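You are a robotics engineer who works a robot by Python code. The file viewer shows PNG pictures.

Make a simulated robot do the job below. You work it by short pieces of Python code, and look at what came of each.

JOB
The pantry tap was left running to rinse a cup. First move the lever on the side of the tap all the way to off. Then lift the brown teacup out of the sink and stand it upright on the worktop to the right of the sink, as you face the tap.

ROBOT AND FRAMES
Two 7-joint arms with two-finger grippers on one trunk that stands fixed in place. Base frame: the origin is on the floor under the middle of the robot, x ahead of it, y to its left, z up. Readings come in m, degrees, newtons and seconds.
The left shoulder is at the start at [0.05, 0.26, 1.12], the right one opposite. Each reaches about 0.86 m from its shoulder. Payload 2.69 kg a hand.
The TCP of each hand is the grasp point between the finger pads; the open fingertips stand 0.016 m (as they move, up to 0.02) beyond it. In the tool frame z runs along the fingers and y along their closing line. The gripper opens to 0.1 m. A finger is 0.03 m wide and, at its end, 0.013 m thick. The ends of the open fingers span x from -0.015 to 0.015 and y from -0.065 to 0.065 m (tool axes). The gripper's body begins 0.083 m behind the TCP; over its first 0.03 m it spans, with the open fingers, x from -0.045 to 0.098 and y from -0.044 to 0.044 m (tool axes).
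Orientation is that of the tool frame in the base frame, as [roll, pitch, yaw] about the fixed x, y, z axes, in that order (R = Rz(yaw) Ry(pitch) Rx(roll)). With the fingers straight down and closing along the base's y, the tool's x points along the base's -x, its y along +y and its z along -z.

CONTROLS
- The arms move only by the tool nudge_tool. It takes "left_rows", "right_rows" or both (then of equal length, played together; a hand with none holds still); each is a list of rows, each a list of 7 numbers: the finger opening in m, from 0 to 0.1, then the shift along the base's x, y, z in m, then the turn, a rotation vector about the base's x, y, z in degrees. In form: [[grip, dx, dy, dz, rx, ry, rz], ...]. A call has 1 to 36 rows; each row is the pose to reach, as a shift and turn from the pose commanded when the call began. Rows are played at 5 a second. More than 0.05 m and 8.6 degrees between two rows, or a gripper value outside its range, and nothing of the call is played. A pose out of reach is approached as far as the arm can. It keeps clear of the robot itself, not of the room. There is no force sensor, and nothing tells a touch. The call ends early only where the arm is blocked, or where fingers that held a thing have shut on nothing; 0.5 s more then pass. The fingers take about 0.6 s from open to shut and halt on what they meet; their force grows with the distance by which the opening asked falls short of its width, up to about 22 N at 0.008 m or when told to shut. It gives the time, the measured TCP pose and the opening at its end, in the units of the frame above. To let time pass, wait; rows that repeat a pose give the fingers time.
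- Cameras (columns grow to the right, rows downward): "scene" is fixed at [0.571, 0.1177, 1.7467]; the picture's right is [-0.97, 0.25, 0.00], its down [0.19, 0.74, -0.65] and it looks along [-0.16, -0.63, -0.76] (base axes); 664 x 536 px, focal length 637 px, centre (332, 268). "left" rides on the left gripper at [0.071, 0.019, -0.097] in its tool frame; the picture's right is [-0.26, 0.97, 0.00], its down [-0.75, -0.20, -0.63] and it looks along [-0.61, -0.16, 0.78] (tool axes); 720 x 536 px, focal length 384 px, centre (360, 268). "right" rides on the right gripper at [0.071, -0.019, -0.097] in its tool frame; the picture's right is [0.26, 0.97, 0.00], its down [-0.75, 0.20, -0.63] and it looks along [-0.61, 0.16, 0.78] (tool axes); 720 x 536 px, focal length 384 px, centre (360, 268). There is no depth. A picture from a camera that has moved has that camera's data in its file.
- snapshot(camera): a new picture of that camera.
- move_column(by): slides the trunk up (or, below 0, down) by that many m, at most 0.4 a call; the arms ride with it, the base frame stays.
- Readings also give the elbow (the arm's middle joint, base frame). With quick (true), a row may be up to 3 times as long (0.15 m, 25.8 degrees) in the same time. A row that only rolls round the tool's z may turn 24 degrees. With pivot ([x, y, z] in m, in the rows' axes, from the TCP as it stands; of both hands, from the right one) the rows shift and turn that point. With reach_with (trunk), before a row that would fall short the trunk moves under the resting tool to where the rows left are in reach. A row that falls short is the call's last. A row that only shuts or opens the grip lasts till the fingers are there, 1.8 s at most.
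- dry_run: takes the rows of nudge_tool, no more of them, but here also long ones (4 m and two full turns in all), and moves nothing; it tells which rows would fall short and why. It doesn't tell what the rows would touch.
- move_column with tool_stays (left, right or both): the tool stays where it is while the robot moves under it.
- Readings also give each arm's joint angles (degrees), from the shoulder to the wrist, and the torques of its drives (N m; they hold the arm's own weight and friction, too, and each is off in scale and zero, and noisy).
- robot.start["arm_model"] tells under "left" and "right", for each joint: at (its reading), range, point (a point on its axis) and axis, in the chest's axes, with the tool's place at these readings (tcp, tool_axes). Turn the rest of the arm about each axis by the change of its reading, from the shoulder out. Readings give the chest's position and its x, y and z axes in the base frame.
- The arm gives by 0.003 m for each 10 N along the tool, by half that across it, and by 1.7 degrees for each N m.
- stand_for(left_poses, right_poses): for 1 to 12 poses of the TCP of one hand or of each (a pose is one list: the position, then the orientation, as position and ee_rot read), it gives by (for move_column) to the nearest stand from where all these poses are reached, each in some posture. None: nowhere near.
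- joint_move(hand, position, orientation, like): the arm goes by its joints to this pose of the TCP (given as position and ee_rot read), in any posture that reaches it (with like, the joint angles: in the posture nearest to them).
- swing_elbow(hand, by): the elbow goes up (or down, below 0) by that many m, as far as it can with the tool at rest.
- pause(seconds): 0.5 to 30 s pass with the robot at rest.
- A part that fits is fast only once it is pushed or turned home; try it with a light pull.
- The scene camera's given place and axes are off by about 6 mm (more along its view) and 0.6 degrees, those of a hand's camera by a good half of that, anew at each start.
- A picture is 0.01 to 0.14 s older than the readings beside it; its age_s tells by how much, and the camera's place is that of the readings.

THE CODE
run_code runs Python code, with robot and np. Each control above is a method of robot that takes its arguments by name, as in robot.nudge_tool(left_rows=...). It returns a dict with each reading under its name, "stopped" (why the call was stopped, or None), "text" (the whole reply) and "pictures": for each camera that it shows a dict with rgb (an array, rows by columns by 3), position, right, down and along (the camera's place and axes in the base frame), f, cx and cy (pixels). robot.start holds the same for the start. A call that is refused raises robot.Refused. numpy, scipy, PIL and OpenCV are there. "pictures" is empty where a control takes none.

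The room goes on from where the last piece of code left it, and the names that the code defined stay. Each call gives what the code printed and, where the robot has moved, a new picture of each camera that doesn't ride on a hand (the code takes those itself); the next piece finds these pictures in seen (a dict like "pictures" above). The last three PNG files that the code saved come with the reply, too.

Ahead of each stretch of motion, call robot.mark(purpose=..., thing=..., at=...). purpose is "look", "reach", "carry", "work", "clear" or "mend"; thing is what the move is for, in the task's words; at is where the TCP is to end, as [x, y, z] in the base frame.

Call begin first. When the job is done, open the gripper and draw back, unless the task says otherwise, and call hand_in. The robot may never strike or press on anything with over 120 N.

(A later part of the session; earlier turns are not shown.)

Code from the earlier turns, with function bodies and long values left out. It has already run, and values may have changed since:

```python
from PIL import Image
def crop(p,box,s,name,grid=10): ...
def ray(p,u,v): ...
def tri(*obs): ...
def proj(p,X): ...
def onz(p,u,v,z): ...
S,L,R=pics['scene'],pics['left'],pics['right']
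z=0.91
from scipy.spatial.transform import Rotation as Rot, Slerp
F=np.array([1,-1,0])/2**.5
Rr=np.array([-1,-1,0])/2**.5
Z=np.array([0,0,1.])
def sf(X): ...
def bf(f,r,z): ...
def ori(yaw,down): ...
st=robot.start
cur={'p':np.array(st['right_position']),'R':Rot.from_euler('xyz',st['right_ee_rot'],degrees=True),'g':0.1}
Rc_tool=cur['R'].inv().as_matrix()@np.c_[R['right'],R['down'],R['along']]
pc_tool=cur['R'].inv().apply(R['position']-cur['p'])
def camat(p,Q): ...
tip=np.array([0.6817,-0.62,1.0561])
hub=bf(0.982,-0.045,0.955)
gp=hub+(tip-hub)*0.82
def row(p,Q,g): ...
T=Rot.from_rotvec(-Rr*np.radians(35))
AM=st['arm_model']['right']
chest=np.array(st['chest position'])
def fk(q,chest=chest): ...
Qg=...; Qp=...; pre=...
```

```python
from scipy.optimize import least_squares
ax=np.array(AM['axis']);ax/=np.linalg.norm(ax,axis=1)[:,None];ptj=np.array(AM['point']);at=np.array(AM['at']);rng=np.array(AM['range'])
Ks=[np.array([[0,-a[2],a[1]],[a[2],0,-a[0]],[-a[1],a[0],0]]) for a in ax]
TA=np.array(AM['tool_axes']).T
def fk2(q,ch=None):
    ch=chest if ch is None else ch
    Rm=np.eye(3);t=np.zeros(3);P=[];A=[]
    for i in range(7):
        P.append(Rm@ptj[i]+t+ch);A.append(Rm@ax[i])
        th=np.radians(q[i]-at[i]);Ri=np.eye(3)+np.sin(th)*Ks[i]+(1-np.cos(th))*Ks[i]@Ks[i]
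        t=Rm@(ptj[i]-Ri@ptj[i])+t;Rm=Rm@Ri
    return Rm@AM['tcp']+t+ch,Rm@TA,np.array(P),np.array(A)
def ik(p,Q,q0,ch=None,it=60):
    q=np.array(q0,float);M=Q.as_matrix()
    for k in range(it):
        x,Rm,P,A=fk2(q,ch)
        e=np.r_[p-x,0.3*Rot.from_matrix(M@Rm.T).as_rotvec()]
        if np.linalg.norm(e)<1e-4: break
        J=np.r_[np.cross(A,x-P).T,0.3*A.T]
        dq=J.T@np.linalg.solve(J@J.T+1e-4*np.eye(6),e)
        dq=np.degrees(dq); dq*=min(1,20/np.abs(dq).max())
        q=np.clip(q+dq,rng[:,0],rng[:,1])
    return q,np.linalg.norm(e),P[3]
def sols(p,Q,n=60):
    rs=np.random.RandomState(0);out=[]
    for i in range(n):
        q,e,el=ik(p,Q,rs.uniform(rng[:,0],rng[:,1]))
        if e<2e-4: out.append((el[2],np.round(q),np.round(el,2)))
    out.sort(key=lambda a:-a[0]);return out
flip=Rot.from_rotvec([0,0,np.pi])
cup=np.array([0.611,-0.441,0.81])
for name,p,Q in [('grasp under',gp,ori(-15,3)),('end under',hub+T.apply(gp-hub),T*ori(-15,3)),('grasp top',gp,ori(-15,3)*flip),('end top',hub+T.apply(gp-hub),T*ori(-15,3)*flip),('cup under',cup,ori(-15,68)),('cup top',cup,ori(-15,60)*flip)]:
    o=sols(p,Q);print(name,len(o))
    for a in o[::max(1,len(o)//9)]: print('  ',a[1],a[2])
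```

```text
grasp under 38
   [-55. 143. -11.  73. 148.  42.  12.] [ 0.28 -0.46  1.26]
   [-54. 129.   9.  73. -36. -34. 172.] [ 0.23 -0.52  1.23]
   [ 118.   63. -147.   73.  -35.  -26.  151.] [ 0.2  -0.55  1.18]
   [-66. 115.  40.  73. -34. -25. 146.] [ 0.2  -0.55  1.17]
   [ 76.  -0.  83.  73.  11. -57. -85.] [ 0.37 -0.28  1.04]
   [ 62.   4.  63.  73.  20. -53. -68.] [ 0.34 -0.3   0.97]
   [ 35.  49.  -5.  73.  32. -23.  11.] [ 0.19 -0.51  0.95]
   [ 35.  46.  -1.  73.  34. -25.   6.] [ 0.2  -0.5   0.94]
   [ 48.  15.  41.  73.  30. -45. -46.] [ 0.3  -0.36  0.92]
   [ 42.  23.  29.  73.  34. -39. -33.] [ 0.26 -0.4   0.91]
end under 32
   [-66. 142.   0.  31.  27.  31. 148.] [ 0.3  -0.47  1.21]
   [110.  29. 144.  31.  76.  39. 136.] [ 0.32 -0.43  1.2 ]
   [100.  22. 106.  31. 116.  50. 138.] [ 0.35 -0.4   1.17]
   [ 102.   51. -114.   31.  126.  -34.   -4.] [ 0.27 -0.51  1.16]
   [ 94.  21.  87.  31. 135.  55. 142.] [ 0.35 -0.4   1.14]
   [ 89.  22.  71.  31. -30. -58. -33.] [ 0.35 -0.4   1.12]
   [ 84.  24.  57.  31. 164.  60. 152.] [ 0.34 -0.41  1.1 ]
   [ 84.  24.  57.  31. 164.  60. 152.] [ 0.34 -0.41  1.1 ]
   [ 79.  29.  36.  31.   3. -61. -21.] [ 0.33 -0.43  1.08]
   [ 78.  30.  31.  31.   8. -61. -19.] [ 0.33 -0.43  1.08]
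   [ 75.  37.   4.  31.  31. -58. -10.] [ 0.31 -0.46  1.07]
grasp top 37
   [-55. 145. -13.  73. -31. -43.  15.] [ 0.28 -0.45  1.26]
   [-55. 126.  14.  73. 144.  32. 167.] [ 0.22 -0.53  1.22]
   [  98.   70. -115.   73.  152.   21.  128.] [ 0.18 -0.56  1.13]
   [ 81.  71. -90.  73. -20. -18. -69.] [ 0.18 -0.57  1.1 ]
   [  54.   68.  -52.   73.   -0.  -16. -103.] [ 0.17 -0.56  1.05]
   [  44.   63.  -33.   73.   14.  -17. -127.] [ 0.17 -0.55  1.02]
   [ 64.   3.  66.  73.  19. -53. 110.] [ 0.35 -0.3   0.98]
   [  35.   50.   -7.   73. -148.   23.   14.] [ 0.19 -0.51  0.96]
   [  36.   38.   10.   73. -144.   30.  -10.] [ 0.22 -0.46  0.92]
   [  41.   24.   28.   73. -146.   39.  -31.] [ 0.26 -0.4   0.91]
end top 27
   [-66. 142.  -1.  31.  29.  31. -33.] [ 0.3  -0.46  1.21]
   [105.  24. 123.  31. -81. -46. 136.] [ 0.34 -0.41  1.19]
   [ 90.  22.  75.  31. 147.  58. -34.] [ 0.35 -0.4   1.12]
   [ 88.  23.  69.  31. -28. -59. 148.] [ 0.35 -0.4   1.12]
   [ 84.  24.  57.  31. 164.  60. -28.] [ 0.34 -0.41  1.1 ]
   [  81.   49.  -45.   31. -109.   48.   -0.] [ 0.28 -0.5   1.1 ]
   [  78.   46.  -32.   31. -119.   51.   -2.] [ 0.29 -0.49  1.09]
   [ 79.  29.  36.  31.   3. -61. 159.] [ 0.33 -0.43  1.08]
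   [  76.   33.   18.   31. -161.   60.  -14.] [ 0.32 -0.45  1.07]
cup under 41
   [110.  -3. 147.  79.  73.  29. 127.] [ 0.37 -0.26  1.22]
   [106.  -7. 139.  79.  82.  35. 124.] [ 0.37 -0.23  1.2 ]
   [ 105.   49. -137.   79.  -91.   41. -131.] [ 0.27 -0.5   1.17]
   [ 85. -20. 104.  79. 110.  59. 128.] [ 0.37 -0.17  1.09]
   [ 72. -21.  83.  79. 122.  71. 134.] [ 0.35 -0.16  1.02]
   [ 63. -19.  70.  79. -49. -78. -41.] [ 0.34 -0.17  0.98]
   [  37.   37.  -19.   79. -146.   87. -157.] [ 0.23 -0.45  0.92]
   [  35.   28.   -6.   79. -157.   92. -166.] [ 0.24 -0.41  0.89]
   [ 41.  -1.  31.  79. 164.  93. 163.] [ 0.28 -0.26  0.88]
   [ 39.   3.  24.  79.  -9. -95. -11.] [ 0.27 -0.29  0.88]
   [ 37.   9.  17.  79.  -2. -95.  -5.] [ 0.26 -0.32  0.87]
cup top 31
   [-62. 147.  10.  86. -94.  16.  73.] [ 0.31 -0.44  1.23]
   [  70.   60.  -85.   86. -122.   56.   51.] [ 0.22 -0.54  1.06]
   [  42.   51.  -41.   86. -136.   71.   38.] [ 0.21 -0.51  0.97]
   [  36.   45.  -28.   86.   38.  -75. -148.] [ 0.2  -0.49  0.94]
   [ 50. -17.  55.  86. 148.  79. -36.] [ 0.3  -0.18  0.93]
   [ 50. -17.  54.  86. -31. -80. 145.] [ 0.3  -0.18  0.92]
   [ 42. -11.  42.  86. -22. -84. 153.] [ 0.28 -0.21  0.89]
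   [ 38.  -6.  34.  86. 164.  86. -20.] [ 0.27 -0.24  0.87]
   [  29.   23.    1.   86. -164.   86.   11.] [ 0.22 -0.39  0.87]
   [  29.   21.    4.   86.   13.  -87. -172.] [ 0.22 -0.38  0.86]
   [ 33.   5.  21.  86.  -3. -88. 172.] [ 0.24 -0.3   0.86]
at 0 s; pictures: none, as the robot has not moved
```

```python
q0=np.array(st['right_joint angles'])
for P1,yw,dn in [(np.array([0.50,-0.58,1.14]),-18,25),(np.array([0.53,-0.585,1.12]),-20,22)]:
  Q1=ori(yw,dn)*flip
  for seed in [[60,75,-65,100,-150,35,50],[45,75,-55,100,-150,35,50],[80,75,-90,100,-150,35,50],[30,70,-35,100,-150,35,50]]:
    q1,e,el=ik(P1,Q1,seed);print(np.round(q1),round(e,4),el)
    dev=[];
    for s in np.linspace(0,1,11):
        x,Rm,P,A=fk2(q0+(q1-q0)*s);d=P1-cur['p'];tt=np.clip((x-cur['p'])@d/(d@d),0,1)
        dev.append([np.linalg.norm(x-cur['p']-tt*d),x[2],P[3][2],np.linalg.norm(x[:2]-[0.635,-0.489])])
    dev=np.array(dev);print('   maxdev',dev[:,0].max(),'min z',dev[:,1].min(),'max z',dev[:,1].max(),'elbow',dev[:,2].min(),'nozzle',dev[:,3].min())
  c=camat(P1,Q1);print(proj(c,tip),proj(c,hub),proj(c,cup))
```

```text
[  70.   99.  -53.  113. -121.   51.   44.] 0.0 [ 0.0207 -0.5887  1.1444]
   maxdev 0.06823752919269213 min z 1.1399995406760455 max z 1.2832244594768691 elbow 1.144414796822167 nozzle 0.16280696314157678
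[  53.  102.  -40.  113. -120.   48.   47.] 0.0 [ 0.0147 -0.5857  1.1673]
   maxdev 0.04887436788320196 min z 1.1399981960113998 max z 1.2832244594768691 elbow 1.1672518917943788 nozzle 0.16281265437342654
[  96.   97.  -76.  113. -122.   55.   41.] 0.0 [ 0.0277 -0.5901  1.123 ]
   maxdev 0.09548858473756046 min z 1.138058492344348 max z 1.2832244594768691 elbow 1.1229739440864583 nozzle 0.16280623817532205
[  29.  114.  -26.  113. -119.   35.   57.] 0.0 [ 0.0059 -0.566   1.2386]
   maxdev 0.028980692031104188 min z 1.1399790746795724 max z 1.2832244594768691 elbow 1.238555078985311 nozzle 0.16282249492910916
[338.5301  76.151 ] [353.051  131.7401] [146.7857 308.3547]
[  67.   95.  -55.  110. -132.   48.   51.] 0.0001 [ 0.0447 -0.5905  1.1359]
   maxdev 0.08451566182686317 min z 1.1199715500448086 max z 1.2832244594768691 elbow 1.135923070979693 nozzle 0.14227740738371472
[  52.   96.  -41.  110. -131.   47.   53.] 0.0 [ 0.0427 -0.5898  1.1466]
   maxdev 0.06795021546155729 min z 1.1199996810015262 max z 1.2832244594768691 elbow 1.1465727316658447 nozzle 0.1422714995936574
[  92.   94.  -78.  110. -132.   50.   50.] 0.0001 [ 0.0473 -0.5909  1.1246]
   maxdev 0.1091608141046138 min z 1.1194995699056953 max z 1.2832244594768691 elbow 1.124611696476432 nozzle 0.14226550300057444
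[  28.  103.  -23.  110. -132.   41.   60.] 0.0 [ 0.0376 -0.5841  1.1862]
   maxdev 0.04389022794472891 min z 1.1199955201884604 max z 1.2832244594768691 elbow 1.1861780135943547 nozzle 0.1422787914089422
[333.5586  94.9367] [347.5461 153.4266] [126.4984 352.6415]
at 0 s; pictures: none, as the robot has not moved
```

```python
def upd(r):
    global last
    last=r
    print({k:r[k] for k in ['stopped','t','right_position','right_ee_rot','right_width','right_joint angles','right_joint torques','right_elbow','chest position']})
def meas(r): return np.array(r['right_position']),Rot.from_euler('xyz',r['right_ee_rot'],degrees=True)
def snap(c='right'):
    return robot.snapshot(camera=c)['pictures'][c]
P1=np.array([0.53,-0.585,1.12]);Q1=ori(-20,22)*flip
robot.mark(purpose='reach',thing='lever on the side of the tap',at=[float(v) for v in gp])
r=robot.joint_move(hand='right',position=P1.tolist(),orientation=Q1.as_euler('xyz',degrees=True).tolist(),like=[69,95,-57,110,-132,48,51]);upd(r)
cur.update(p=P1,R=Q1)
R1=snap();Image.fromarray(R1['rgb']).resize((1440,1072),Image.LANCZOS).save('a.png')
crop(R1,(270,70,390,200),8,'b.png')
```

```text
{'stopped': None, 't': 4.5, 'right_position': [0.5304, -0.5847, 1.1207], 'right_ee_rot': [180.0, -68.0, -20.0], 'right_width': 0.1001, 'right_joint angles': [62.5, 94.8, -50.7, 110.2, -131.6, 48.6, 51.9], 'right_joint torques': [6.47, 7.84, 10.25, -0.48, -0.58, -0.81, -0.07], 'right_elbow': [0.0453, -0.5891, 1.1372], 'chest position': [0.001, -0.0003, 1.1207]}
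at 4 s; pictures: scene, a.png, b.png
```

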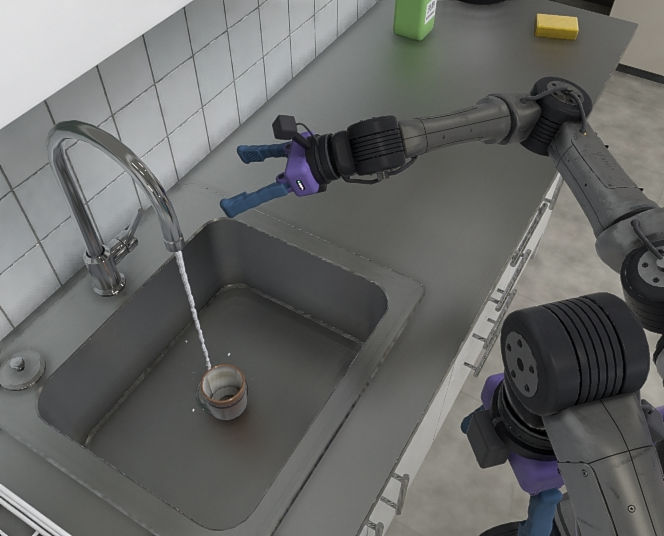

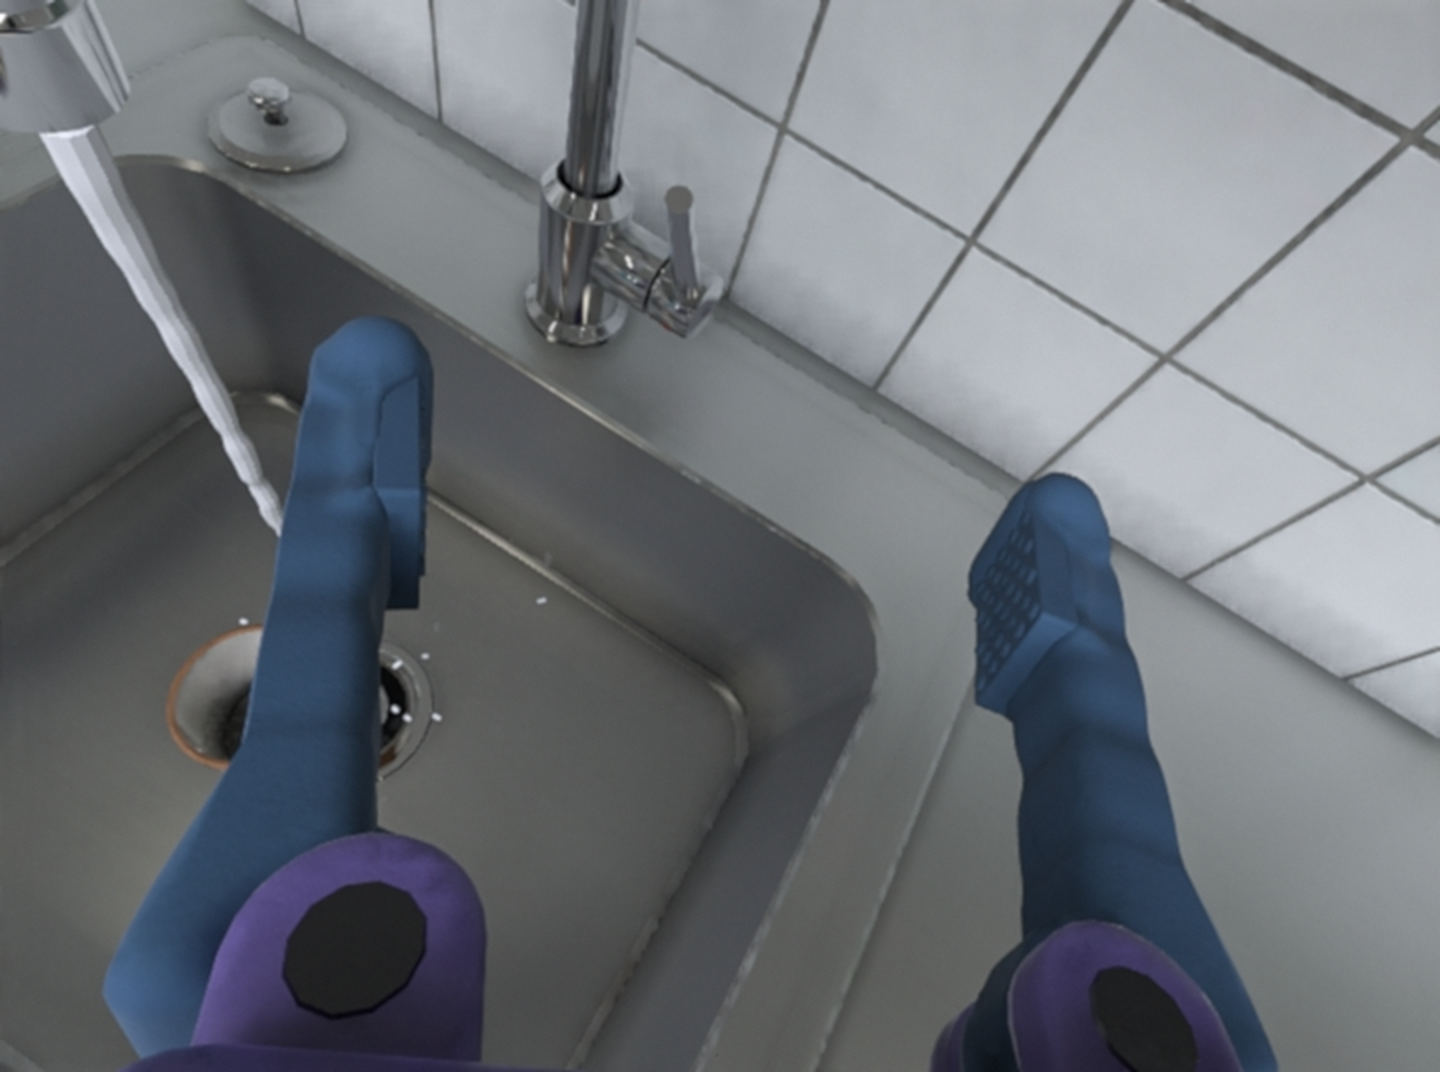

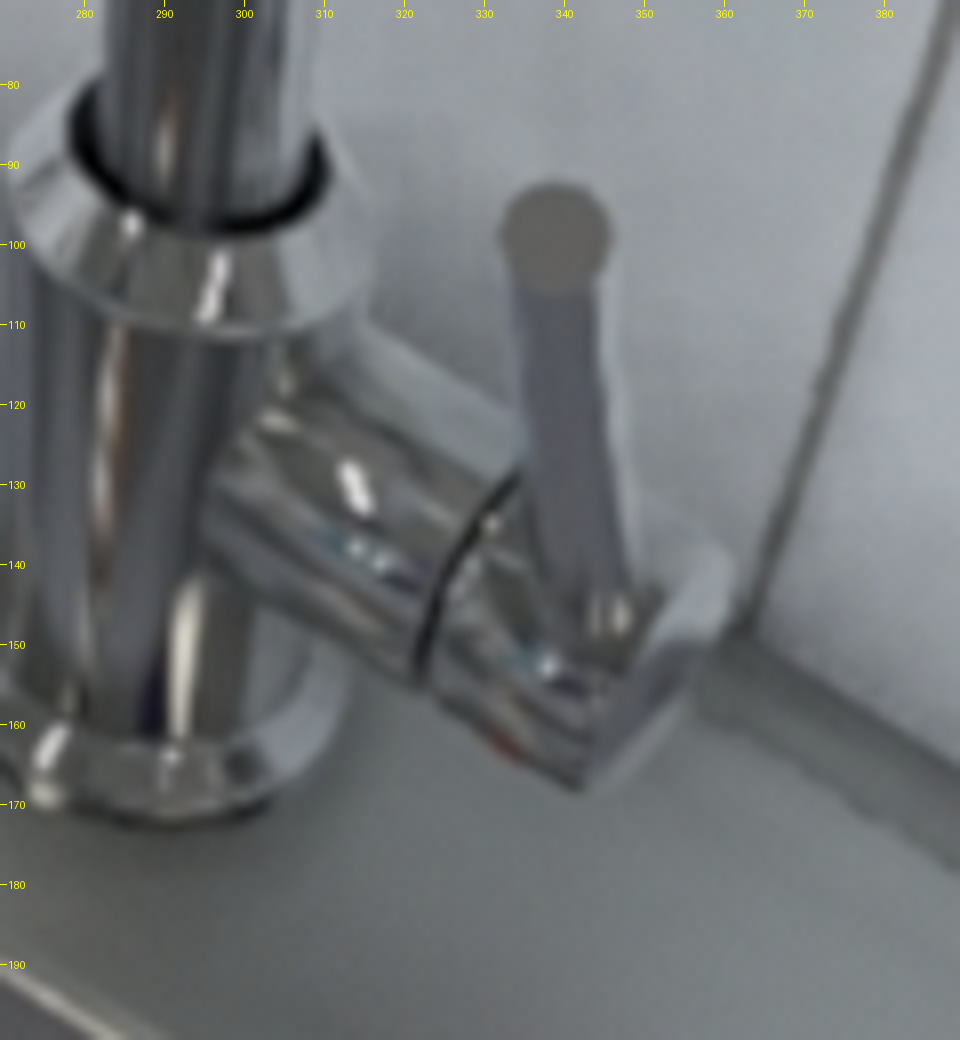

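```python
S1=seen['scene']
def onf(p,u,v,f):
    o,d=ray(p,u,v);return o+d*(f-o@F)/(d@F)
for uv in [(783,127),(972,241),(1165,358),(1367,480),(1411,140),(727,297),(876,388),(1186,579),(441,120)]:
    print(sf(onf(R1,uv[0]/2-.25,uv[1]/2-.25,1.047)))
print('L',sf(onf(L,31.5,471.5,1.047)),sf(onf(L,100,484,1.047)))
print('R',sf(onf(R,56.5,366,1.047)),sf(onf(R,7,433.5,1.047)))
print('S',[sf(onf(S,*uv,1.055)) for uv in [(112,116),(155,83),(194,54),(202,106)]])
print(tri((R1,338.8,99.3),(L,10,462.5),(R,89.3,355.7)),tri((R1,338.8,99.3),(R,89.3,355.7)))
crop(S1,(205,110,330,230),8,'a.png')
```

```text
[ 1.047  -0.0518  1.0156]
[1.047  0.0486 1.0163]
[1.047  0.1476 1.0167]
[1.047  0.2473 1.0173]
[1.047  0.1482 1.1235]
[ 1.047  -0.051   0.9093]
[1.047  0.0491 0.9112]
[1.047  0.2477 0.9139]
[ 1.047 -0.253  0.907]
L [ 1.047  -0.0505  1.0186] [ 1.047  -0.1499  1.0175]
R [ 1.047  -0.0556  1.0189] [ 1.047  -0.0562  1.1254]
S [array([1.055 , 0.0612, 1.1305]), array([1.055 , 0.1651, 1.1325]), array([1.055 , 0.2694, 1.1329]), array([1.055 , 0.2655, 1.0256])]
(array([ 0.683 , -0.6227,  1.0544]), [0.0023, 0.0002, 0.0024]) (array([ 0.6827, -0.6225,  1.0548]), [0.0023, 0.0023])
at 4 s; pictures: a.png
```

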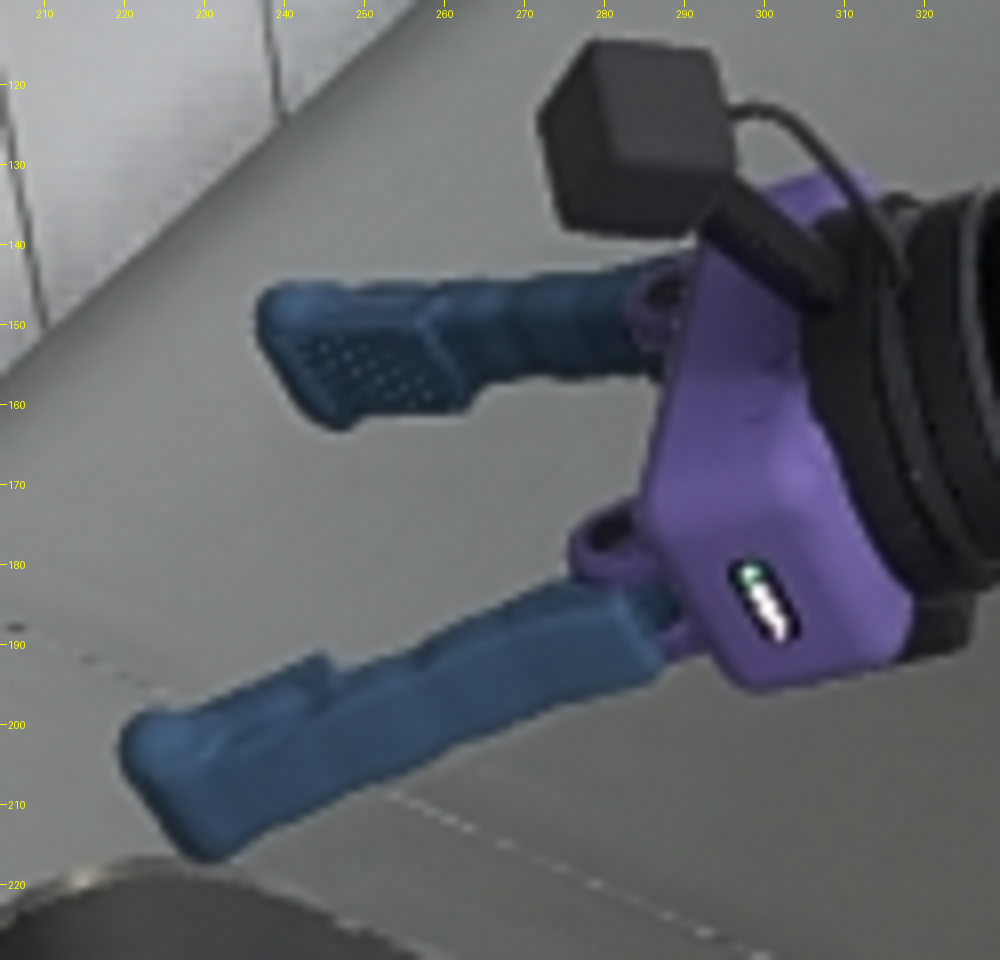

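```python
from scipy.ndimage import map_coordinates, gaussian_filter
views={'S':(S,0),'L':(L,1),'R':(R,2),'R1':(R1,2)}
def adj(p,k,x):
    d=x[6*k:6*k+6];M=np.c_[p['right'],p['down'],p['along']];M2=M@Rot.from_rotvec(d[3:]).as_matrix()
    q=dict(p);q.update(position=p['position']+M@d[:3],right=M2[:,0],down=M2[:,1],along=M2[:,2]);return q
def projn(p,X):
    q=np.atleast_2d(X)-p['position'];z=q@p['along']
    return np.c_[p['cx']+p['f']*(q@p['right'])/z,p['cy']+p['f']*(q@p['down'])/z]
# x[18:25]= f0,yaw,r0,dr,z0,dz,zc
def wall(x,i,j):
    f0,yw,r0,dr,z0,dz=x[18:24];i=np.atleast_1d(i)*1.;j=np.atleast_1d(j)*1.
    r=r0+dr*i
    return np.outer(f0+yw*r,F)+np.outer(r,Rr)+np.outer(z0+dz*j,Z)
man=[('R1',391.25,63.25,0,0),('R1',485.75,120.25,1,0),('R1',582.25,178.75,2,0),('R1',705.25,69.75,2,1),('L',31.5,471.5,0,0),('L',100,484,-1,0),('R',56.5,366,0,0),('R',7,433.5,0,1),('S',112,116,1,1),('S',155,83,2,1),('S',194,54,3,1),('S',202,106,3,0)]
pts={'tip':[('S',140.5,210),('L',10,462.5),('R',89.3,355.7),('R1',338.8,99.3)],
     'collar':[('S',95,250.5),('L',83.5,448.5),('R1',294.3,87)]}
lines={}
def res(x,wman=1):
    cams={n:adj(p,k,x) for n,(p,k) in views.items()}
    out=[x[0:3]/[.005,.005,.008],x[3:6]/np.radians(.5),x[6:9]/.0025,x[9:12]/np.radians(.3),x[12:15]/.0025,x[15:18]/np.radians(.3)]
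    for n,u,v,i,j in man: out.append(wman*(projn(cams[n],wall(x,i,j))[0]-[u,v]))
    for k,ob in pts.items():
        X,_=tri(*[(cams[n],u,v) for n,u,v in ob])
        for n,u,v in ob: out.append((proj(cams[n],X)-[u,v])/0.7)
    for n,A in lines.items():
        if len(A)==0: continue
        a=projn(cams[n],wall(x,A[:,0],A[:,1]));out.append(((a-A[:,2:4])*A[:,4:6]).sum(1)/1.2)
    return np.concatenate(out)
x=np.r_[np.zeros(18),1.047,0,-0.051,0.1,1.016,0.107]
x=least_squares(res,x,x_scale=0.005).x
def findlines(x):
    for n,(p,k) in views.items():
        c=adj(p,k,x);g=gaussian_filter(p['rgb'].astype(float).mean(2),0.7);A=[]
        cand=[(i,j,0,1) for i in range(-9,9) for j in np.arange(-0.8,3,0.2) if abs(j-round(j))>.1]+[(i,j,1,0) for j in range(0,3) for i in np.arange(-9,9,0.2) if abs(i-round(i))>.1]
        for i,j,di,dj in cand:
            X=wall(x,i,j)
            if (X[0]-c['position'])@c['along']<0.05: continue
            a=projn(c,X)[0];b=projn(c,wall(x,i+.01*di,j+.01*dj))[0];t=(b-a)/np.linalg.norm(b-a);nn=np.array([-t[1],t[0]])
            if not(7<a[0]<g.shape[1]-8 and 7<a[1]<g.shape[0]-8): continue
            s=np.arange(-6,6.01,.25);pr=map_coordinates(g,[a[1]+s*nn[1],a[0]+s*nn[0]],order=1)
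            base=np.linspace(pr[0],pr[-1],len(s));dd=base-pr
            if min(pr[0],pr[-1])<120 or abs(pr[0]-pr[-1])>15 or dd.max()<18 or dd.min()<-14: continue
            w=np.clip(dd-dd.max()*.5,0,None);m=(w*s).sum()/w.sum()
            if abs(m)<2.5: A.append([i,j,*(a+m*nn),*nn])
        lines[n]=np.array(A)
findlines(x);print({n:len(a) for n,a in lines.items()})
so=least_squares(lambda x:res(x,0.3),x,x_scale=0.005,loss='soft_l1');x=so.x
print(x[:18].reshape(3,6)*[1e3,1e3,1e3,57.3,57.3,57.3],x[18:],np.sqrt(np.mean(so.fun**2)))
print(np.sqrt(np.diag(np.linalg.inv(so.jac.T@so.jac))))
C={n:adj(p,k,x) for n,(p,k) in views.items()}
def T3(*ob):
    X,e=tri(*[(C[n],u,v) for n,u,v in ob]);return sf(X),e
for k,ob in pts.items(): print(k,T3(*ob))
print('root',T3(('S',128.5,237),('L',50,423),('R',101,325),('R1',343,146)))
print('hub gap centre',T3(('S',121.5,245),('L',63.3,420.3),('R1',329.5,141)))
print('wall foot',[sf(onf(C['R1'],u/2-.25,v/2-.25,x[18])) for u,v in [(727,297),(876,388),(1186,579),(441,120),(1346,679)]])
```

```text
{'S': 105, 'L': 19, 'R': 51, 'R1': 50}
[[-2.3471  3.5747 11.8886 -0.4783 -0.0631 -0.1487]
 [ 0.1725 -0.4469 -0.3704  0.0767  0.0363 -0.0283]
 [-0.8246 -0.9374 -1.2482 -0.0775  0.015   0.4914]] [ 1.0445  0.0003 -0.0505  0.0993  1.0178  0.1071] 0.21045331857657856
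[0.0033 0.0043 0.006  0.0035 0.003  0.0036 0.0022 0.002  0.0021 0.0027
 0.0029 0.0027 0.0013 0.0012 0.0022 0.0015 0.002  0.0029 0.0028 0.0034
 0.0012 0.0006 0.0024 0.0008]
tip (array([ 0.9263, -0.0419,  1.0525]), [0.0006, 0.0003, 0.0003, 0.0])
collar (array([ 0.9779, -0.1078,  0.9955]), [0.0004, 0.0005, 0.0003])
root (array([ 0.9718, -0.0471,  0.9725]), [0.0003, 0.0009, 0.0007, 0.0004])
hub gap centre (array([ 0.9754, -0.062 ,  0.9643]), [0.0009, 0.0013, 0.001])
wall foot [array([ 1.0445, -0.05  ,  0.9127]), array([1.0445, 0.0493, 0.9135]), array([1.0445, 0.2479, 0.9141]), array([ 1.0445, -0.2491,  0.9127]), array([1.0445, 0.3471, 0.9135])]
at 4 s; pictures: none, as the robot has not moved
```

```python
hub=bf(0.9785,-0.0478,0.961); tip=bf(0.9263,-0.0419,1.0525)
rod0=(tip-hub)/np.linalg.norm(tip-hub); a0=np.degrees(np.arctan2(-rod0@F,rod0[2]));print(a0,np.linalg.norm(tip-hub))
def lever(th):
    rod=Rot.from_rotvec(-Rr*np.radians(th)).apply(rod0)
    z=ori(-20,15+th*17/30).apply([0,0,1]);y=np.cross(z,rod);y/=np.linalg.norm(y)
    return hub+0.088*rod,Rot.from_matrix(np.c_[np.cross(y,z),y,z])
def ease(n): 
    s=np.arange(1,n+1)/n; return 0.5-0.5*np.cos(np.pi*s)
def line(p,Q,g,n,frm=None,rfrac=1.0,gfrac=1.0):
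    p0,Q0,g0=frm or (cur['p'],cur['R'],cur['g']);sl=Slerp([0,1],Rot.concatenate([Q0,Q]))
    return [(p0+(p-p0)*s,sl(min(1,s/rfrac)),g0+(g-g0)*min(1,s/gfrac)) for s in ease(n)]
def rows(tr): return [row(*a) for a in tr]
def play(tr,**k):
    r=robot.nudge_tool(right_rows=rows(tr),**k);upd(r)
    p,Q=meas(r);print('err mm',sf(p-tr[-1][0])*1e3,'deg',(Q*tr[-1][1].inv()).as_rotvec(degrees=True))
    if r['stopped']: print(r['text'])
    cur.update(p=tr[-1][0],R=tr[-1][1],g=tr[-1][2]);return r
pg,Qg=lever(0)
tr1=line(pg,Qg,0.036,9,rfrac=.85,gfrac=.7)
tr2=[(*lever(33*s),0.036) for s in ease(8)]
print(robot.dry_run(right_rows=rows(tr1+tr2))['text'])
q=np.array(last['right_joint angles'])
for p,Q,g in tr1+tr2:
    q,e,el=ik(p,Q,q);print(np.round(q),round(e,4),el)
```

```text
29.704403889678936 0.10550781961541998
every row is in reach
[  62.   94.  -51.  110. -132.   48.   52.] 0.0001 [ 0.0483 -0.5906  1.1363]
[  62.   92.  -51.  107. -135.   47.   51.] 0.0 [ 0.0603 -0.5907  1.1299]
[  61.   88.  -52.  103. -138.   45.   49.] 0.0 [ 0.0786 -0.5898  1.1195]
[  60.   84.  -53.   98. -142.   42.   47.] 0.0 [ 0.101  -0.5868  1.1063]
[  60.   79.  -53.   91. -146.   39.   44.] 0.0 [ 0.125  -0.5813  1.0922]
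[  61.   74.  -54.   85. -149.   35.   42.] 0.0 [ 0.1479 -0.5737  1.0796]
[  61.   70.  -55.   79. -150.   32.   39.] 0.0 [ 0.1675 -0.5656  1.0702]
[  62.   68.  -55.   74. -150.   31.   37.] 0.0 [ 0.1812 -0.5591  1.0652]
[  63.   67.  -55.   73. -150.   30.   36.] 0.0 [ 0.186  -0.5567  1.0637]
[  64.   66.  -56.   72. -148.   31.   35.] 0.0 [ 0.1881 -0.556   1.065 ]
[  66.   65.  -57.   70. -143.   32.   32.] 0.0 [ 0.1943 -0.5536  1.0685]
[  69.   64.  -57.   66. -136.   35.   27.] 0.0 [ 0.2049 -0.5491  1.0731]
[  72.   61.  -57.   61. -130.   38.   23.] 0.0 [ 0.2191 -0.5418  1.0783]
[  76.   58.  -57.   55. -125.   42.   19.] 0.0 [ 0.2355 -0.5323  1.0842]
[  78.   55.  -57.   49. -122.   45.   15.] 0.0 [ 0.2511 -0.5218  1.0906]
[  80.   53.  -57.   44. -121.   46.   13.] 0.0 [ 0.2626 -0.5132  1.0961]
[  81.   52.  -56.   42. -120.   47.   12.] 0.0 [ 0.2669 -0.5098  1.0984]
at 4 s; pictures: scene
```

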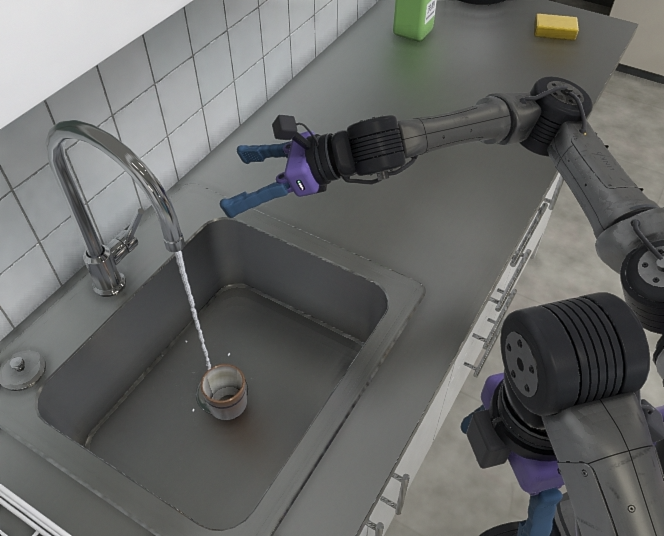

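```python
robot.mark(purpose='reach',thing='lever on the side of the tap',at=pg.tolist())
r=play(tr1)
R2=snap();C['R2']=adj(R2,2,x)
Image.fromarray(R2['rgb']).resize((1440,1072),Image.LANCZOS).save('a.png')
print(proj(C['R2'],tip),proj(C['R2'],hub),proj(C['R2'],pg))
```

```text
{'stopped': None, 't': 6.7, 'right_position': [0.6902, -0.6315, 1.0387], 'right_ee_rot': [140.9, -70.5, 20.7], 'right_width': 0.0356, 'right_joint angles': [64.6, 66.9, -58.1, 72.7, -149.9, 30.0, 37.5], 'right_joint torques': [11.73, 6.77, 10.36, 2.32, -0.48, -0.75, -0.02], 'right_elbow': [0.1847, -0.5581, 1.0695], 'chest position': [0.001, -0.0003, 1.1208]}
err mm [-0.379   1.3719  1.3834] deg [-0.0915  0.0479 -0.0381]
[375.6364 252.9155] [330.9446 284.2643] [363.0728 261.7282]
at 7 s; pictures: scene, a.png
```

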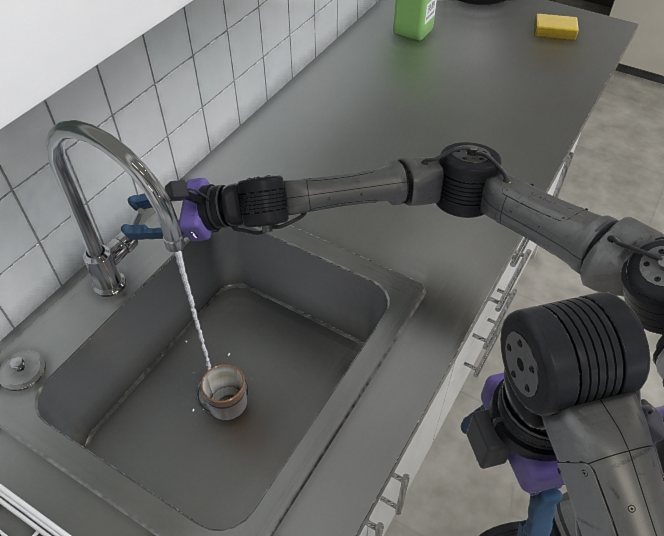

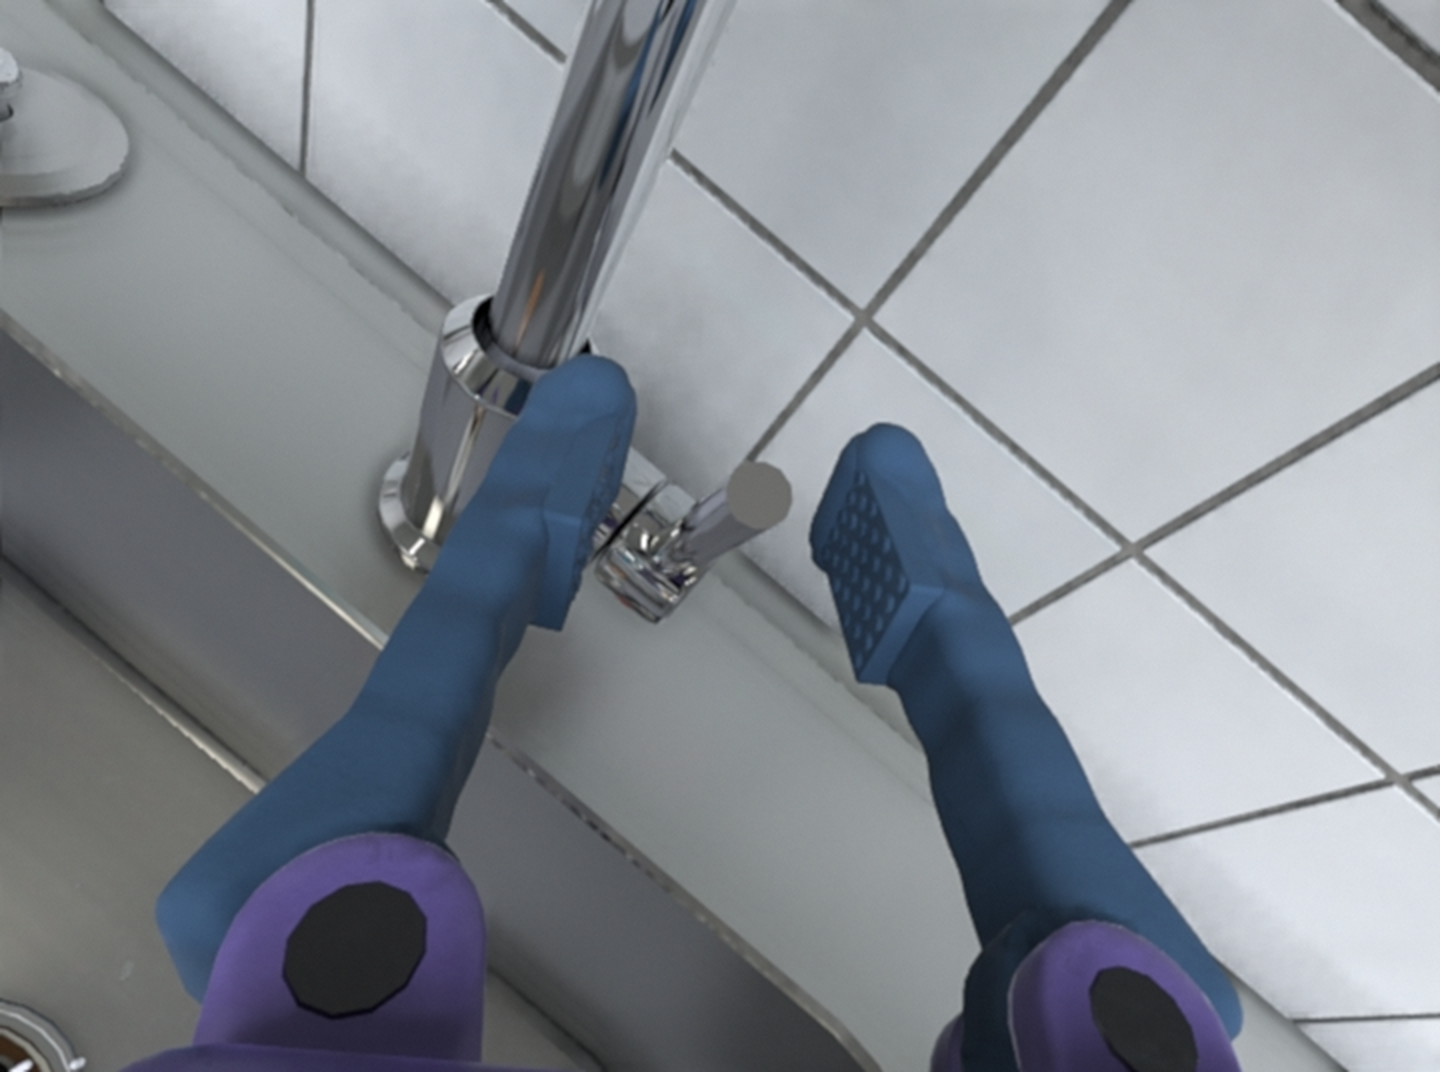

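```python
rr=robot.snapshot(camera='right');R2=rr['pictures']['right'];print(rr['text'][:600])
crop(R2,(280,215,410,325),8,'a.png')
print(proj(adj(R2,2,x),tip))
```

```text
taken
[375.6364 252.9155]
at 7 s; pictures: a.png
```

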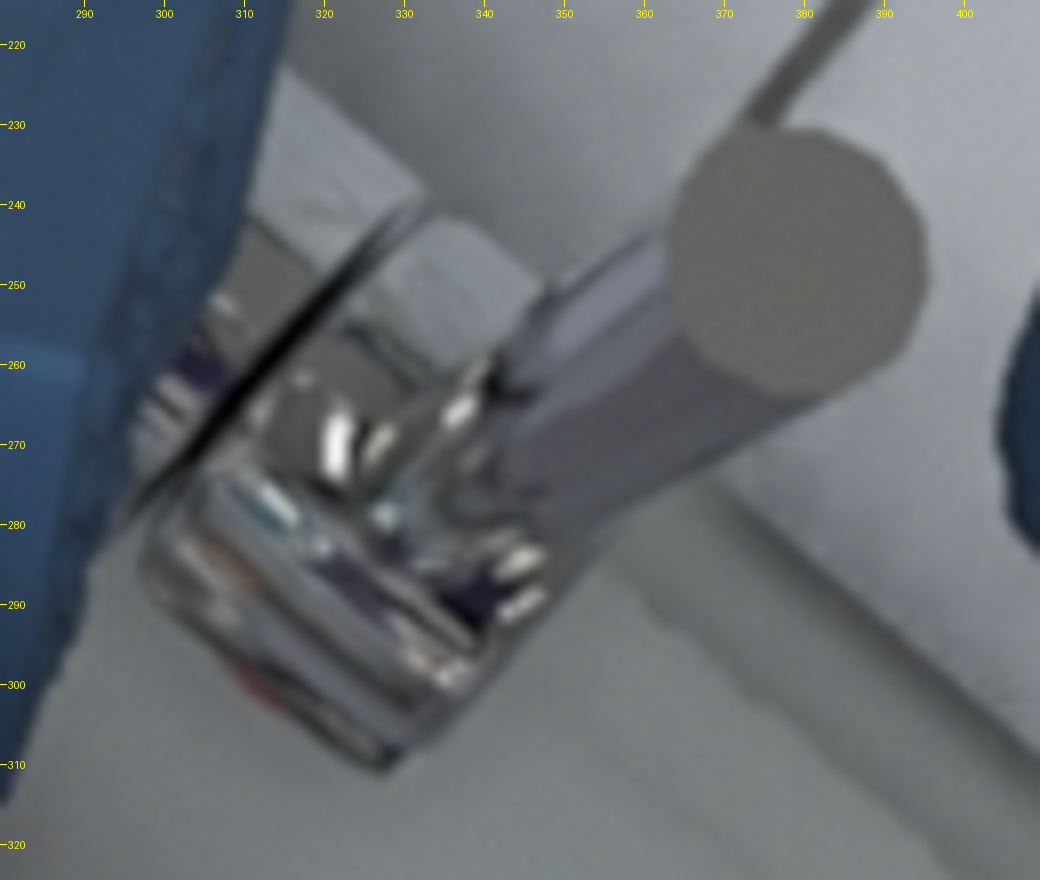

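```python
views['R2']=(R2,2);pts['tip'].append(('R2',379,247.2))
man+= [('R2',431.5,159.5,0,0),('R2',565,274,1,0)]
x=least_squares(lambda x:res(x,0.3),x,x_scale=0.005,loss='soft_l1').x
findlines(x);so=least_squares(lambda x:res(x,0.3),x,x_scale=0.005,loss='soft_l1');x=so.x
print(x[:18].reshape(3,6)*[1e3,1e3,1e3,57.3,57.3,57.3],x[18:],np.sqrt(np.mean(so.fun**2)))
C={n:adj(p,k,x) for n,(p,k) in views.items()}
for k,ob in pts.items(): print(k,T3(*ob))
print('root',T3(('S',128.5,237),('L',50,423),('R',101,325),('R1',343,146),('R2',345,272)))
print('hub gap centre',T3(('S',121.5,245),('L',63.3,420.3),('R1',329.5,141),('R2',313.5,260.5)))
print('wall foot',[sf(onf(C['R1'],u/2-.25,v/2-.25,x[18])) for u,v in [(727,297),(876,388),(1186,579),(441,120),(1346,679)]])
p,Q=meas(last);print('tip in tool',Q.inv().apply(bf(*T3(*pts['tip'])[0])-p))
```

```text
[[-1.833   3.9303  4.2855 -0.4612  0.0768  0.0321]
 [ 0.7249 -1.2421 -3.3243 -0.0171  0.0686  0.0071]
 [-1.0611  1.0179 -5.4055 -0.0122  0.1236  0.647 ]] [ 1.0438 -0.0036 -0.0493  0.0999  1.0197  0.1076] 0.3057933287259753
tip (array([ 0.9253, -0.041 ,  1.0544]), [0.0005, 0.0005, 0.0004, 0.0005, 0.0])
collar (array([ 0.977 , -0.1072,  0.9973]), [0.0004, 0.0006, 0.0005])
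root (array([ 0.9732, -0.0459,  0.9738]), [0.0018, 0.0009, 0.0009, 0.0022, 0.0045])
hub gap centre (array([ 0.9753, -0.0614,  0.966 ]), [0.0008, 0.0014, 0.0009, 0.0018])
wall foot [array([ 1.0438, -0.0488,  0.914 ]), array([1.0438, 0.0512, 0.9145]), array([1.0438, 0.2516, 0.9144]), array([ 1.0438, -0.2486,  0.9147]), array([1.0438, 0.352 , 0.9134])]
tip in tool [ 0.0134 -0.0006 -0.0124]
at 7 s; pictures: none, as the robot has not moved
```

```python
hub2=bf(0.977,-0.047,0.965);pm,_=meas(last);pc0=cur['p'].copy()
def lever2(th):
    return pc0+hub2+Rot.from_rotvec(-Rr*np.radians(th)).apply(pm-hub2)-pm,lever(th)[1]
robot.mark(purpose='work',thing='lever on the side of the tap',at=lever2(30.5)[0].tolist())
g=0.003
r=play([(cur['p'],cur['R'],g)]+[(*lever2(30.5*s),g) for s in ease(9)])
R3=snap();C['R3']=adj(R3,2,x)
Image.fromarray(R3['rgb']).resize((1440,1072),Image.LANCZOS).save('a.png')
S3=snap('scene');crop(S3,(60,160,220,310),6,'b.png')
```

```text
{'stopped': None, 't': 10.0, 'right_position': [0.7246, -0.6616, 1.0485], 'right_ee_rot': [-174.1, -57.6, -27.0], 'right_width': 0.0068, 'right_joint angles': [80.3, 53.7, -58.0, 45.3, -120.5, 45.4, 14.2], 'right_joint torques': [13.04, 4.77, 5.71, 2.61, -0.29, 0.08, -0.07], 'right_elbow': [0.2591, -0.5144, 1.0943], 'chest position': [0.0013, -0.0001, 1.1208]}
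err mm [ 1.9546 -1.6687 -0.1469] deg [-0.1269 -0.0344  0.0457]
at 11 s; pictures: scene, a.png, b.png
```

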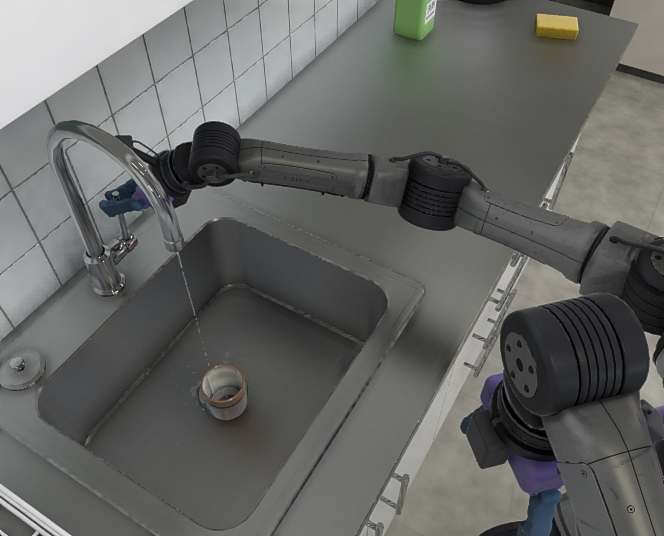

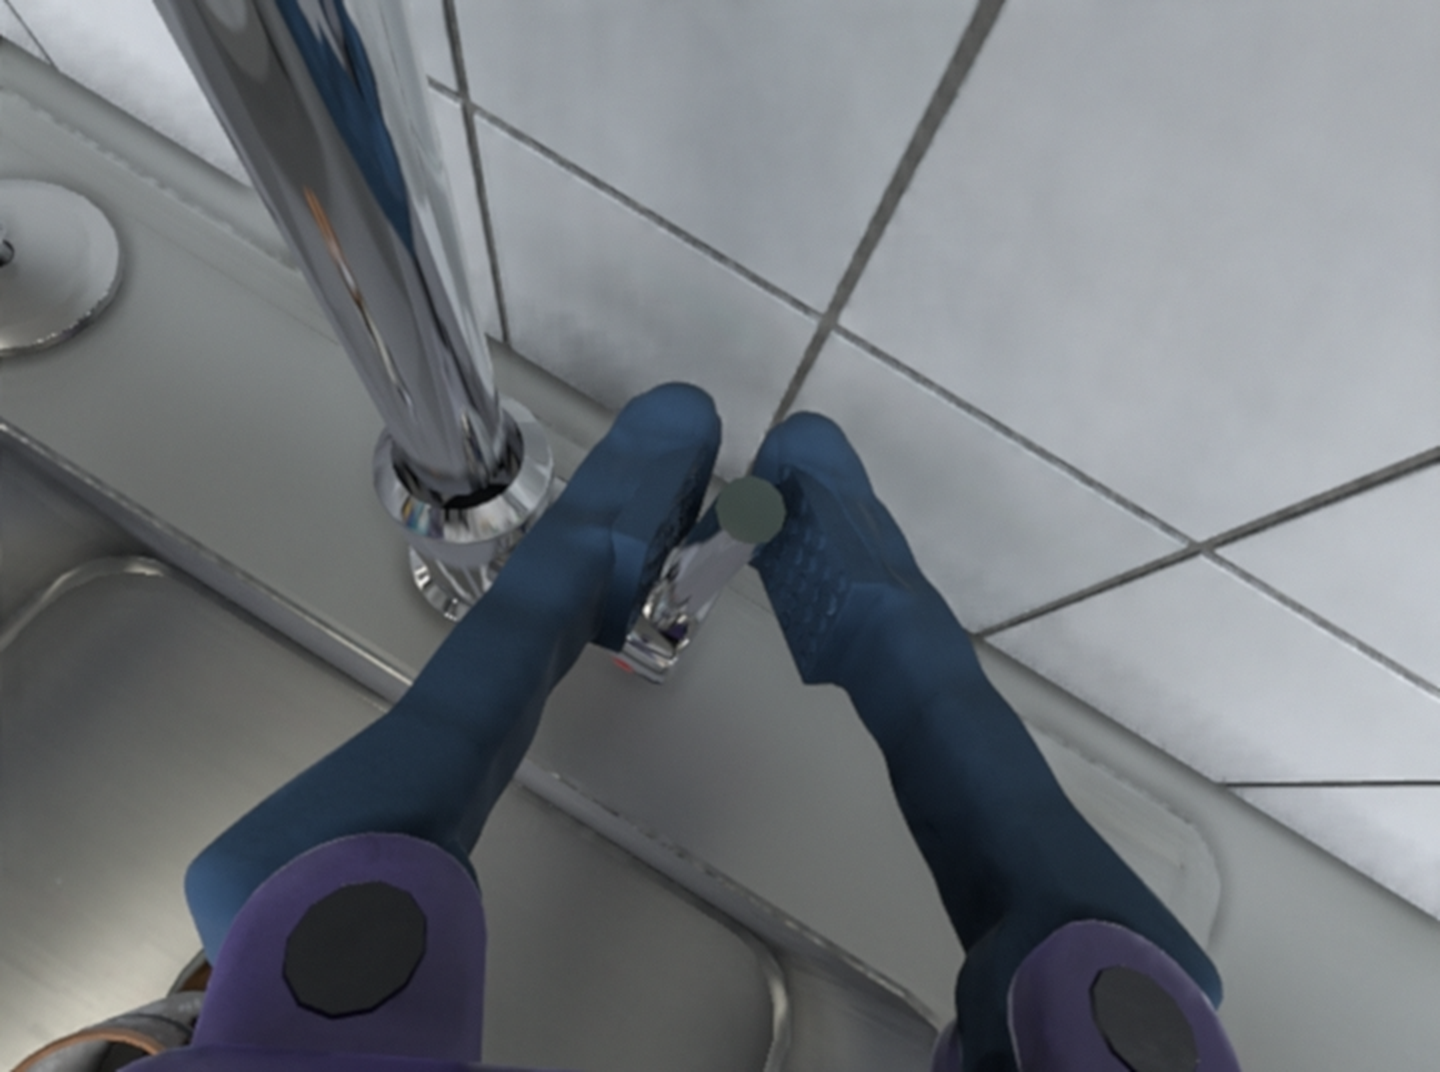

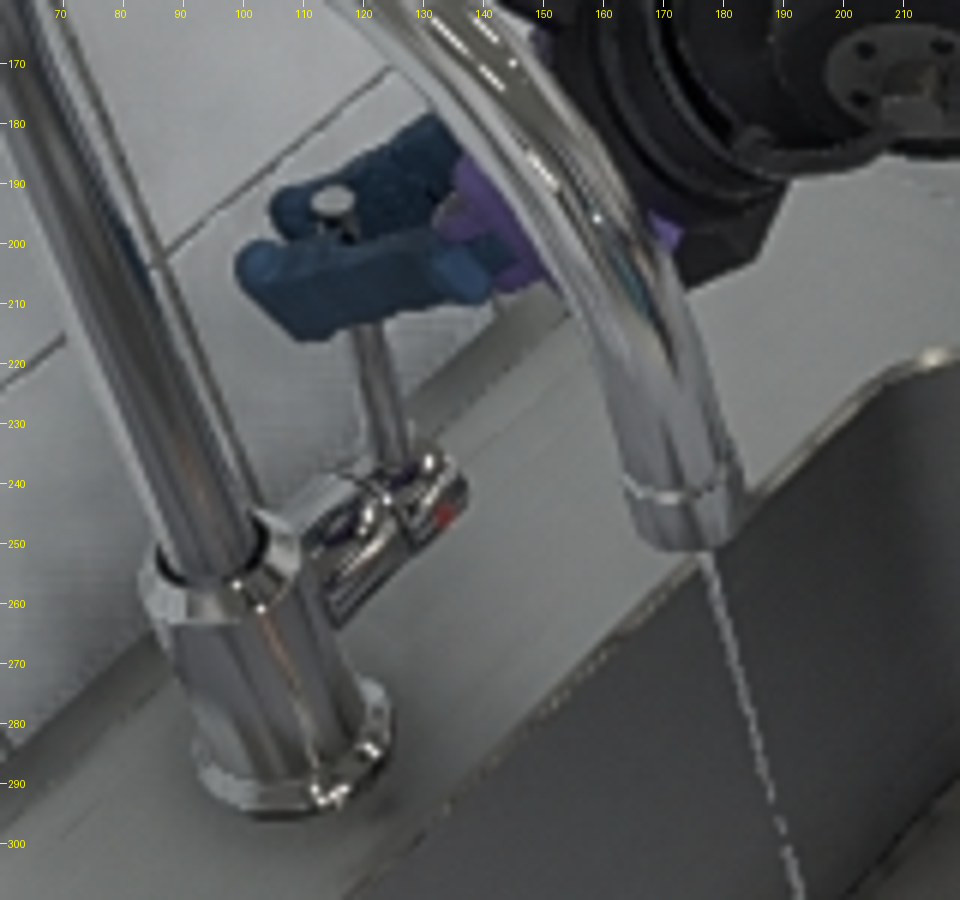

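```python
print(T3(('S',115,193),('R3',375,254.5)))
robot.mark(purpose='work',thing='lever on the side of the tap',at=lever2(34.5)[0].tolist())
r=play([(*lever2(30.5+4*s),g) for s in ease(3)])
R4=snap();C['R4']=adj(R4,2,x)
crop(R4,(260,170,480,370),5,'a.png',20)
S4=snap('scene');crop(S4,(60,160,220,310),6,'b.png')
```

```text
(array([ 0.9729, -0.0411,  1.0677]), [0.0003, 0.0003])
{'stopped': None, 't': 11.8, 'right_position': [0.7268, -0.6624, 1.0494], 'right_ee_rot': [-171.8, -54.8, -30.0], 'right_width': 0.004, 'right_joint angles': [82.5, 51.0, -57.8, 39.8, -119.1, 47.8, 12.1], 'right_joint torques': [14.25, 6.12, 5.75, 1.77, -0.71, -0.98, -0.07], 'right_elbow': [0.2693, -0.505, 1.1036], 'chest position': [-0.0008, 0.0014, 1.1204]}
err mm [-1.8534 -2.6586  1.02  ] deg [0.0535 0.2336 0.0217]
at 12 s; pictures: scene, a.png, b.png
```

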